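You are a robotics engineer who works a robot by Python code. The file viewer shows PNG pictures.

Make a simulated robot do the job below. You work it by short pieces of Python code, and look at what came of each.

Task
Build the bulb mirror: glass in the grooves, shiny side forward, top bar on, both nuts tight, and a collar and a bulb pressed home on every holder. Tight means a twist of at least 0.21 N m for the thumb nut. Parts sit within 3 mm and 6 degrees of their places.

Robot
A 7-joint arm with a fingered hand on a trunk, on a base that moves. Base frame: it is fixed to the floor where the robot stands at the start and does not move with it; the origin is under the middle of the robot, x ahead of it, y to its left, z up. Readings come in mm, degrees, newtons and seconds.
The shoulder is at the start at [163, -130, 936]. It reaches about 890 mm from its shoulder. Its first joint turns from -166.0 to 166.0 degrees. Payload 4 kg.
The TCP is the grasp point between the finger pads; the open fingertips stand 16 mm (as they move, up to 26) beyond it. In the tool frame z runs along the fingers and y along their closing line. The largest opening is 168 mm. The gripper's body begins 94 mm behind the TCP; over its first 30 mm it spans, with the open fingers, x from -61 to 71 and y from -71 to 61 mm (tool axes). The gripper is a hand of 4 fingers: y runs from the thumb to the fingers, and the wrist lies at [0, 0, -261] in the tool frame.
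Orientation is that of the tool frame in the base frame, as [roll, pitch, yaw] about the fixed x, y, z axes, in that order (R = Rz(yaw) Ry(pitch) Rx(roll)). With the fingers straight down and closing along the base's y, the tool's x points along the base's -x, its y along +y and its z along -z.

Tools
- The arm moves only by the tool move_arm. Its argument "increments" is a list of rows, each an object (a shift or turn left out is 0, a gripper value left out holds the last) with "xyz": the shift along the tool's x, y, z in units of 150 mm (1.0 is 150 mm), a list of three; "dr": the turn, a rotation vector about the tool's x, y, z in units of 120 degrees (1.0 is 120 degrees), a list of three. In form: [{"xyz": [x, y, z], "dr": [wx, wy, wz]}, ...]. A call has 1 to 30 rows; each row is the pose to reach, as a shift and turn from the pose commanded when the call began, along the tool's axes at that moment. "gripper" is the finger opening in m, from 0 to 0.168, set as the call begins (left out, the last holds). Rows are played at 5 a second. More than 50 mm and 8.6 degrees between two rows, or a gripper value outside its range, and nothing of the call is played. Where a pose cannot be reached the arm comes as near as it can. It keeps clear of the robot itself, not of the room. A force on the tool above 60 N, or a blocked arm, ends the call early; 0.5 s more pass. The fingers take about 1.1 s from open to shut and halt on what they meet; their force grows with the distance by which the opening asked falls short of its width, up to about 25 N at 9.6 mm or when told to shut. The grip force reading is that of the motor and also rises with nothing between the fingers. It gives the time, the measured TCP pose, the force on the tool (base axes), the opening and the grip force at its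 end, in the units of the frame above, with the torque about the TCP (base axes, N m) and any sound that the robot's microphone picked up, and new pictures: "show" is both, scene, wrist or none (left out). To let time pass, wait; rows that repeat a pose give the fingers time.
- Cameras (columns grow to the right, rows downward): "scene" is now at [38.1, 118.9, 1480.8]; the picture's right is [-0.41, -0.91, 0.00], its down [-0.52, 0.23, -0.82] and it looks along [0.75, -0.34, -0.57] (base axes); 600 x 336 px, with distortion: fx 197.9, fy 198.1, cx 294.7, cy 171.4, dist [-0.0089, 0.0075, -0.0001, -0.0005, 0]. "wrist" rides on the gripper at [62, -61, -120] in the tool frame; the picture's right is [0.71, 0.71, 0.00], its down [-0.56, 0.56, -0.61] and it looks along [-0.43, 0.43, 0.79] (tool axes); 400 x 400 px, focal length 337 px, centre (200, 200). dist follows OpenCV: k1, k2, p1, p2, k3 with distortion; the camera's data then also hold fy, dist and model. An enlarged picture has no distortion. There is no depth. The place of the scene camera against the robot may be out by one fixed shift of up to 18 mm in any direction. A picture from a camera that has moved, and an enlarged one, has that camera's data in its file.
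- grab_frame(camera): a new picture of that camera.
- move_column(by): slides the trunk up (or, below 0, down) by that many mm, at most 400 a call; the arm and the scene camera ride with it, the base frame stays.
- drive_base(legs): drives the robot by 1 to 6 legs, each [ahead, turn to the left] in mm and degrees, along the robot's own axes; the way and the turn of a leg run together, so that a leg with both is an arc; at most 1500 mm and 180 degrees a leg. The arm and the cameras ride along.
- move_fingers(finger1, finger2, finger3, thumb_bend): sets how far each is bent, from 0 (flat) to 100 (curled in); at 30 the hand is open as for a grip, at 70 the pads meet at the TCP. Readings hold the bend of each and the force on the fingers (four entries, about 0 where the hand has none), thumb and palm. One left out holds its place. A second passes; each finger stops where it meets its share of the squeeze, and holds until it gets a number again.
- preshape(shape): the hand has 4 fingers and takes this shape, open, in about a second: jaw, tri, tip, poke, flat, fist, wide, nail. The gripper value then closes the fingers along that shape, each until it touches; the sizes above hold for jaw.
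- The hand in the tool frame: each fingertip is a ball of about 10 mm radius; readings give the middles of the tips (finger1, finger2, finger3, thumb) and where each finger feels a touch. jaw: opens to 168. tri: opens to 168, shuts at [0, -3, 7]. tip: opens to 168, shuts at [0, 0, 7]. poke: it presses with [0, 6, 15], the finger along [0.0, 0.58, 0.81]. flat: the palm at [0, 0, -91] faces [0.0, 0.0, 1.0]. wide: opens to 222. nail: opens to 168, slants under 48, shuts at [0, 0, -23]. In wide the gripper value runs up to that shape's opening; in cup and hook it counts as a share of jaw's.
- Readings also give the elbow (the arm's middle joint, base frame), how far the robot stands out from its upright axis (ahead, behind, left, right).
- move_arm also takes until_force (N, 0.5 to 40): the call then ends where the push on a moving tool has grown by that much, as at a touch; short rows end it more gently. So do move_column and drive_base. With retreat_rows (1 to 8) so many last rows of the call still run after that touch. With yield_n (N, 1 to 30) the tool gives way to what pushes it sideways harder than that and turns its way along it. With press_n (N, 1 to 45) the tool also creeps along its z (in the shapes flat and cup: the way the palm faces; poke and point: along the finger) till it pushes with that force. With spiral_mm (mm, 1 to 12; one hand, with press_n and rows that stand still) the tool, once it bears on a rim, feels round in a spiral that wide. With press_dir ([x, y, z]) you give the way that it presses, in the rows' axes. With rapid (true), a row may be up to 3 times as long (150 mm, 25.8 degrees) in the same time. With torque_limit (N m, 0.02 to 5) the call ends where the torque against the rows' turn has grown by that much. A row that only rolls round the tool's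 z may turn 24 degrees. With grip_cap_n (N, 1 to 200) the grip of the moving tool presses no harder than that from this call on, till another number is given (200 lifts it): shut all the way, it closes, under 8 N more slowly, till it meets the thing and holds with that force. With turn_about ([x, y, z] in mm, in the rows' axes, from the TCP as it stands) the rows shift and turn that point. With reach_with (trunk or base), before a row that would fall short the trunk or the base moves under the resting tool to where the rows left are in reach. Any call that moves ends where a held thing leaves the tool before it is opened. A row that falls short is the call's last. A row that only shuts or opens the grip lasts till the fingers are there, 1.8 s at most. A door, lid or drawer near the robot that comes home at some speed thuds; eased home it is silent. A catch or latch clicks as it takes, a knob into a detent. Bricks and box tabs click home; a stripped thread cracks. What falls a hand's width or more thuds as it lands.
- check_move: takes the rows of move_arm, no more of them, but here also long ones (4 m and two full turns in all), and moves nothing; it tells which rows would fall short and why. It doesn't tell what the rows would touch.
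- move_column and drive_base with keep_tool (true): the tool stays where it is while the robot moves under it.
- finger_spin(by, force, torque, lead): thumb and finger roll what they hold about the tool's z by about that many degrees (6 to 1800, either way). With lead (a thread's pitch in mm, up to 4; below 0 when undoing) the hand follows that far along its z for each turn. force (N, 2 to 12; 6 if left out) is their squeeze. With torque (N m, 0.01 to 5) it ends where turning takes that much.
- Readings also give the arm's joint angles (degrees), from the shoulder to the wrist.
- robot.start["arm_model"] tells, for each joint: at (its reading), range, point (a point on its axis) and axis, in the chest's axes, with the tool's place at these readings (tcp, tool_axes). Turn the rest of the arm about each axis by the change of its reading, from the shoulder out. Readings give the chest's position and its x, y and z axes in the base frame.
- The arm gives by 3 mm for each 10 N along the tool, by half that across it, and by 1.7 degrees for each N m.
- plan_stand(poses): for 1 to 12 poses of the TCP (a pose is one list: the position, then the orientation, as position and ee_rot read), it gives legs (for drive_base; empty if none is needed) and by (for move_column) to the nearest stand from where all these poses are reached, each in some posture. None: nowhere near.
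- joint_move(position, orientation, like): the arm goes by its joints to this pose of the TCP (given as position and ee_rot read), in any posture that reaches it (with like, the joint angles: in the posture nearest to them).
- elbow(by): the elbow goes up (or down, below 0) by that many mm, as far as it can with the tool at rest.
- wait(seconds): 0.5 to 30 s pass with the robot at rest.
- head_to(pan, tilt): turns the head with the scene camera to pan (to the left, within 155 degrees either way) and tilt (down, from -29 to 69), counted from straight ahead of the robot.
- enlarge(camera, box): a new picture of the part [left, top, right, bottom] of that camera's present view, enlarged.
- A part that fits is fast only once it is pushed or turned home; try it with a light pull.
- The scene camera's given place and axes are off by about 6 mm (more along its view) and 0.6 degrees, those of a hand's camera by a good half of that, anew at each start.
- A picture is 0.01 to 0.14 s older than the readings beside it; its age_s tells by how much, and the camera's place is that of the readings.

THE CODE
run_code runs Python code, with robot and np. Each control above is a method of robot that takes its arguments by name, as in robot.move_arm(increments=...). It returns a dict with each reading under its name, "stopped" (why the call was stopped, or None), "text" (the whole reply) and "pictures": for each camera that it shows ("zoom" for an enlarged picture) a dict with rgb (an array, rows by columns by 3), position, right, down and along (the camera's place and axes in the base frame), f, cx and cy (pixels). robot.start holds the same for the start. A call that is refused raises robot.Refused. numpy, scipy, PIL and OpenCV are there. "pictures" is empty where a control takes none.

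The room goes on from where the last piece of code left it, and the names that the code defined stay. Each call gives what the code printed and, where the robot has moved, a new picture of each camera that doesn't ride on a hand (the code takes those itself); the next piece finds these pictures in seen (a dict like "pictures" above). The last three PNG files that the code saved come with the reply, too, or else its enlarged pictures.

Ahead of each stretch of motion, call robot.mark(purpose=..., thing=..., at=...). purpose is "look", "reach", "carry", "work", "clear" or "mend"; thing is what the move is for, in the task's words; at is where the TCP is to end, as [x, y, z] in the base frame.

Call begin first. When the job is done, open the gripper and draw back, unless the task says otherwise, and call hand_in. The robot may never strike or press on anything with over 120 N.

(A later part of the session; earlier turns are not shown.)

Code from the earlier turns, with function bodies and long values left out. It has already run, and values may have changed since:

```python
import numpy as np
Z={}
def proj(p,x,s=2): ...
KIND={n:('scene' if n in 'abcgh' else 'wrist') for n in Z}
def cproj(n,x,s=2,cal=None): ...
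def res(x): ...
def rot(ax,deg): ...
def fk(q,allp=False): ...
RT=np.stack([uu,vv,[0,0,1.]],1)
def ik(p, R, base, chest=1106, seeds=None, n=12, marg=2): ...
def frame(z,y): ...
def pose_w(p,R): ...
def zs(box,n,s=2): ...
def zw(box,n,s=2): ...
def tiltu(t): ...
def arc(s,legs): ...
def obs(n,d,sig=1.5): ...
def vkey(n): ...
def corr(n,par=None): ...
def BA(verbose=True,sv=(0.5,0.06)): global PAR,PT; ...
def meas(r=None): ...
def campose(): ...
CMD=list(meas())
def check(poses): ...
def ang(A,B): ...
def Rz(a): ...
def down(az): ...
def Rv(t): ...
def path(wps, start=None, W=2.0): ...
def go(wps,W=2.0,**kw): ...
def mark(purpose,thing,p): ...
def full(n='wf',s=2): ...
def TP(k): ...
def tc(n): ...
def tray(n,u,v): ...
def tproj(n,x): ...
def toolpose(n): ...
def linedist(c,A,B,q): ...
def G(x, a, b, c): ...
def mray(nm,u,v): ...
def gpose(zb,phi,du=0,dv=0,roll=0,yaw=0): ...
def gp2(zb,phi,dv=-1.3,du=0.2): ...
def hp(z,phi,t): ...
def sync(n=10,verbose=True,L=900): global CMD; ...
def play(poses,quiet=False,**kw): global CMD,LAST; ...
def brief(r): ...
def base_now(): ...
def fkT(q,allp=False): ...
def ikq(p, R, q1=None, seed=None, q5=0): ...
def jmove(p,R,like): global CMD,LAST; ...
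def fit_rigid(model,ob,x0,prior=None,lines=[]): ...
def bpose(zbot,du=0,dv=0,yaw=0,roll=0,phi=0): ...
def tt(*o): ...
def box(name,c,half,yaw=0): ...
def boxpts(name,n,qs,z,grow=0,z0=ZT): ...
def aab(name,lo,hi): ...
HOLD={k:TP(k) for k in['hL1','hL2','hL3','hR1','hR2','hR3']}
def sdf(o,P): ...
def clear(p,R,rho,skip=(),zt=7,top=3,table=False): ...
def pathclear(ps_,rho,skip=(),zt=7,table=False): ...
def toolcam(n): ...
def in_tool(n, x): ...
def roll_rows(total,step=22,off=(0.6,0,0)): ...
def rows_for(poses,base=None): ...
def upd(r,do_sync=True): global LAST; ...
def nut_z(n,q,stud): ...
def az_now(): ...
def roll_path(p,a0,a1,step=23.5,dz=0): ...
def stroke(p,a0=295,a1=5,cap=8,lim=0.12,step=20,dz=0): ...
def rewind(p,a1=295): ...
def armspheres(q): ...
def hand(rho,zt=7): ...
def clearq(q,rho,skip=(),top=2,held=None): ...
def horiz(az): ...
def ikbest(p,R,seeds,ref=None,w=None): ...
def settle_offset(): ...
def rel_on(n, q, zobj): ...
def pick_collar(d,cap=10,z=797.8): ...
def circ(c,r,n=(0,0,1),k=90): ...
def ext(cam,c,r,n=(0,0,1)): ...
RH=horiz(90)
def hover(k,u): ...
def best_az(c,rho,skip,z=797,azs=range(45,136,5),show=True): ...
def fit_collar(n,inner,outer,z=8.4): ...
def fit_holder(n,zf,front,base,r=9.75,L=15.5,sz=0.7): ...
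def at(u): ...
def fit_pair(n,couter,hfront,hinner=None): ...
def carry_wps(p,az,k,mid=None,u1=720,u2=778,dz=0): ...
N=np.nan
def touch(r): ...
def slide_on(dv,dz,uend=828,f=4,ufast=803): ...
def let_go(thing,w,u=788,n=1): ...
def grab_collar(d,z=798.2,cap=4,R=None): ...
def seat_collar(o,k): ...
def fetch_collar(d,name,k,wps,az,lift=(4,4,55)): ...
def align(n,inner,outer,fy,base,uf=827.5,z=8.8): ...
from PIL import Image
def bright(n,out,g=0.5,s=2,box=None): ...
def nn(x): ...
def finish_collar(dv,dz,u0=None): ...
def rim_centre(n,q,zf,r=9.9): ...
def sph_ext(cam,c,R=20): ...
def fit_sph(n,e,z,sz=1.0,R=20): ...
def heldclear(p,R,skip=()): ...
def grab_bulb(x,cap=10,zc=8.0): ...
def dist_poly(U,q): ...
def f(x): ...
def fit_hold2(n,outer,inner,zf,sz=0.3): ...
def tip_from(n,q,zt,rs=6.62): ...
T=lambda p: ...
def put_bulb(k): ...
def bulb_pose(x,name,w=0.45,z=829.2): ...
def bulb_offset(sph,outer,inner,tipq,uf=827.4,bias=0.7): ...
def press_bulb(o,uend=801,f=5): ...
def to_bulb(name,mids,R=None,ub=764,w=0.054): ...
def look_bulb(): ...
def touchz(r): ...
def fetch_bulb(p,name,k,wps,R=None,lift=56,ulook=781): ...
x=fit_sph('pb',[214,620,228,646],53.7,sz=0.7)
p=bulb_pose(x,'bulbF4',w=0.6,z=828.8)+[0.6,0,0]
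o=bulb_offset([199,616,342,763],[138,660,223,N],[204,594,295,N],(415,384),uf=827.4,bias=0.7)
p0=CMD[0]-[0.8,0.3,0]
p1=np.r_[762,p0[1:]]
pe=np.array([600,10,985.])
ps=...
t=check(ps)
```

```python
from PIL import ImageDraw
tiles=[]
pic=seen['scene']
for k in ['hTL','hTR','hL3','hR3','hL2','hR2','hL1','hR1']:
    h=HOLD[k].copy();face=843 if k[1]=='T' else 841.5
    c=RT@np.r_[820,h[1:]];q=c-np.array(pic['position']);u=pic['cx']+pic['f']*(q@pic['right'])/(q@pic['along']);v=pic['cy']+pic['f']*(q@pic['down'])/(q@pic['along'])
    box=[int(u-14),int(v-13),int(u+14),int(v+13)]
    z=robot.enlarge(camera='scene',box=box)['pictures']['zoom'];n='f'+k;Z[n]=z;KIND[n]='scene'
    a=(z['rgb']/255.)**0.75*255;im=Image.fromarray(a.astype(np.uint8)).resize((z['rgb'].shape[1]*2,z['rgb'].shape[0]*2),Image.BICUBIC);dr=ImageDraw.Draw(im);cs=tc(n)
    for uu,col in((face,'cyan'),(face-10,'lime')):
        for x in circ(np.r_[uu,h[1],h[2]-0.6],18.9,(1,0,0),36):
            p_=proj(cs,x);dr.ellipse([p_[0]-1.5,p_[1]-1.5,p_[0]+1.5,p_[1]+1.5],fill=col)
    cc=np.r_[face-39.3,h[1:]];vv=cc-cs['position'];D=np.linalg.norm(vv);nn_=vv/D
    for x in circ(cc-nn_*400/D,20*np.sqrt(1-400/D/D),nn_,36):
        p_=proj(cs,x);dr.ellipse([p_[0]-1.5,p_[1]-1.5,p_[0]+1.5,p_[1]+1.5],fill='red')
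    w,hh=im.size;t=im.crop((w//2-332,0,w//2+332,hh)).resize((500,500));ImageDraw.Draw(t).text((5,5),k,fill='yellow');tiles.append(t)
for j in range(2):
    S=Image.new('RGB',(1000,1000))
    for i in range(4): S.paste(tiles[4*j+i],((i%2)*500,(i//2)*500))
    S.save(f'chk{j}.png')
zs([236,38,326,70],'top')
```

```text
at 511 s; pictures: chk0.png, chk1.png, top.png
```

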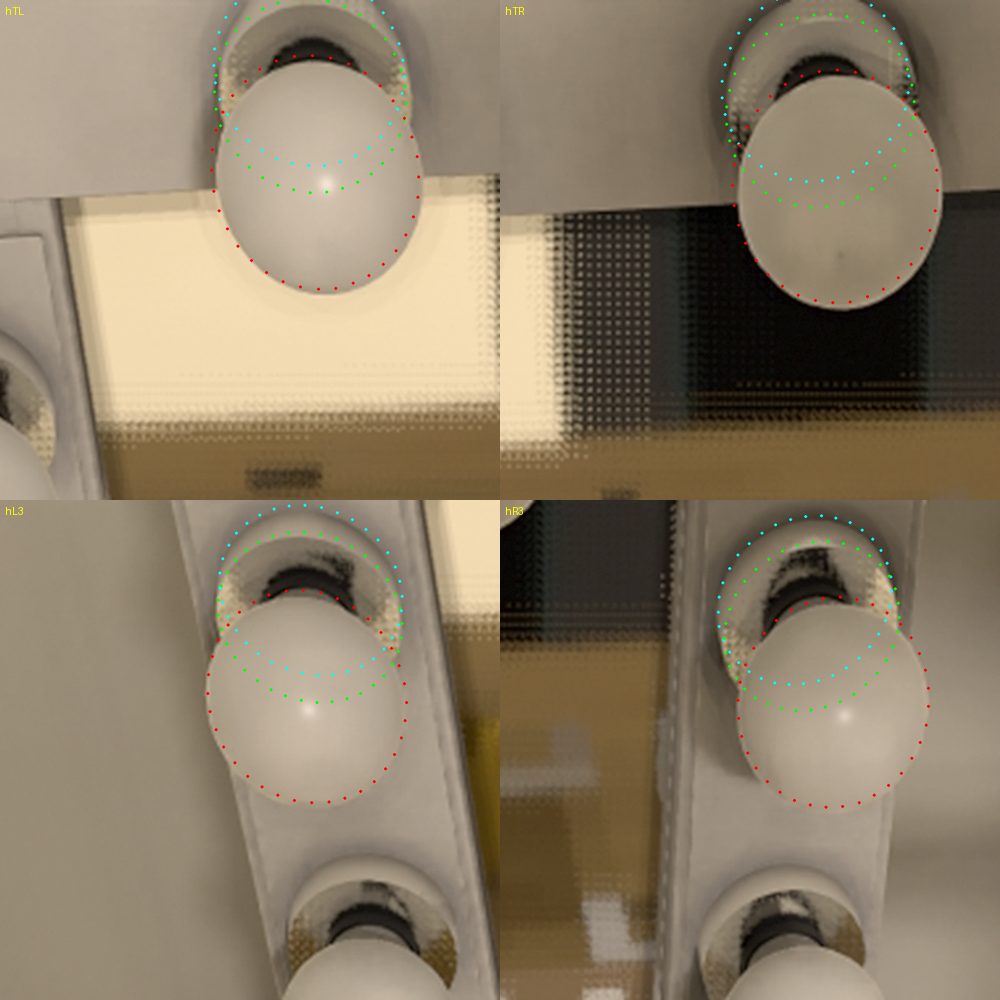

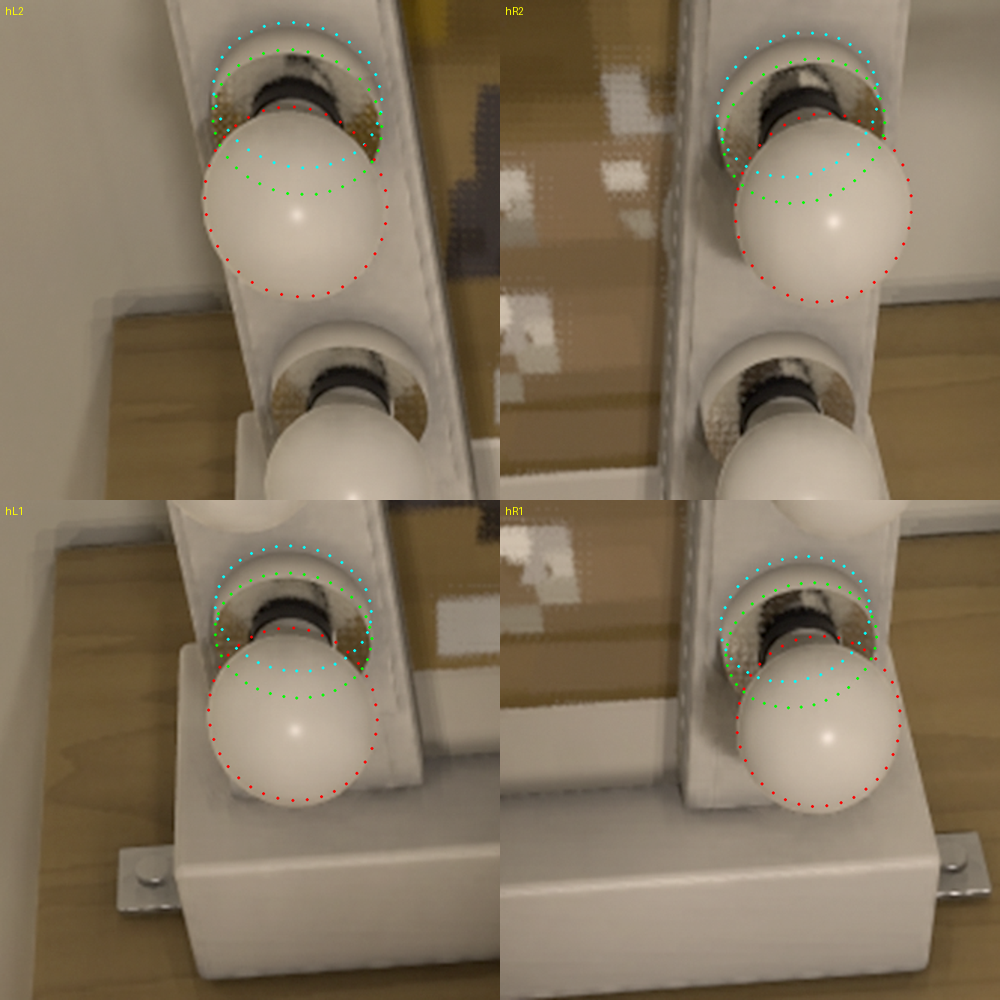

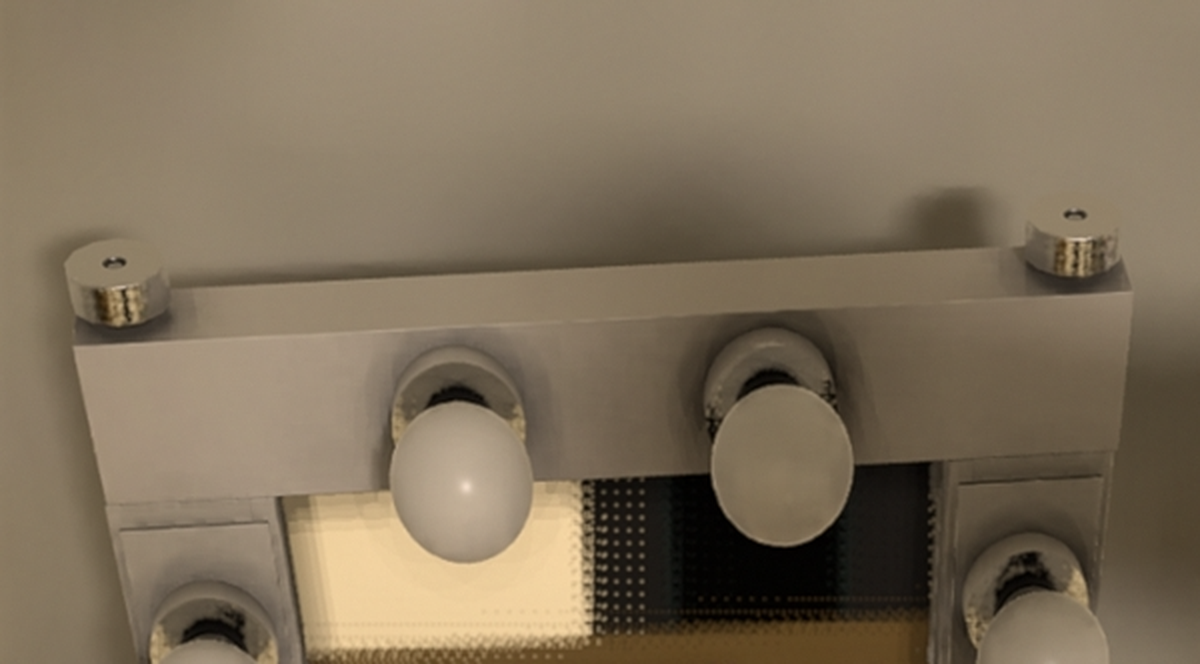

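Request:
hand_in()

```text
Handed in.
```

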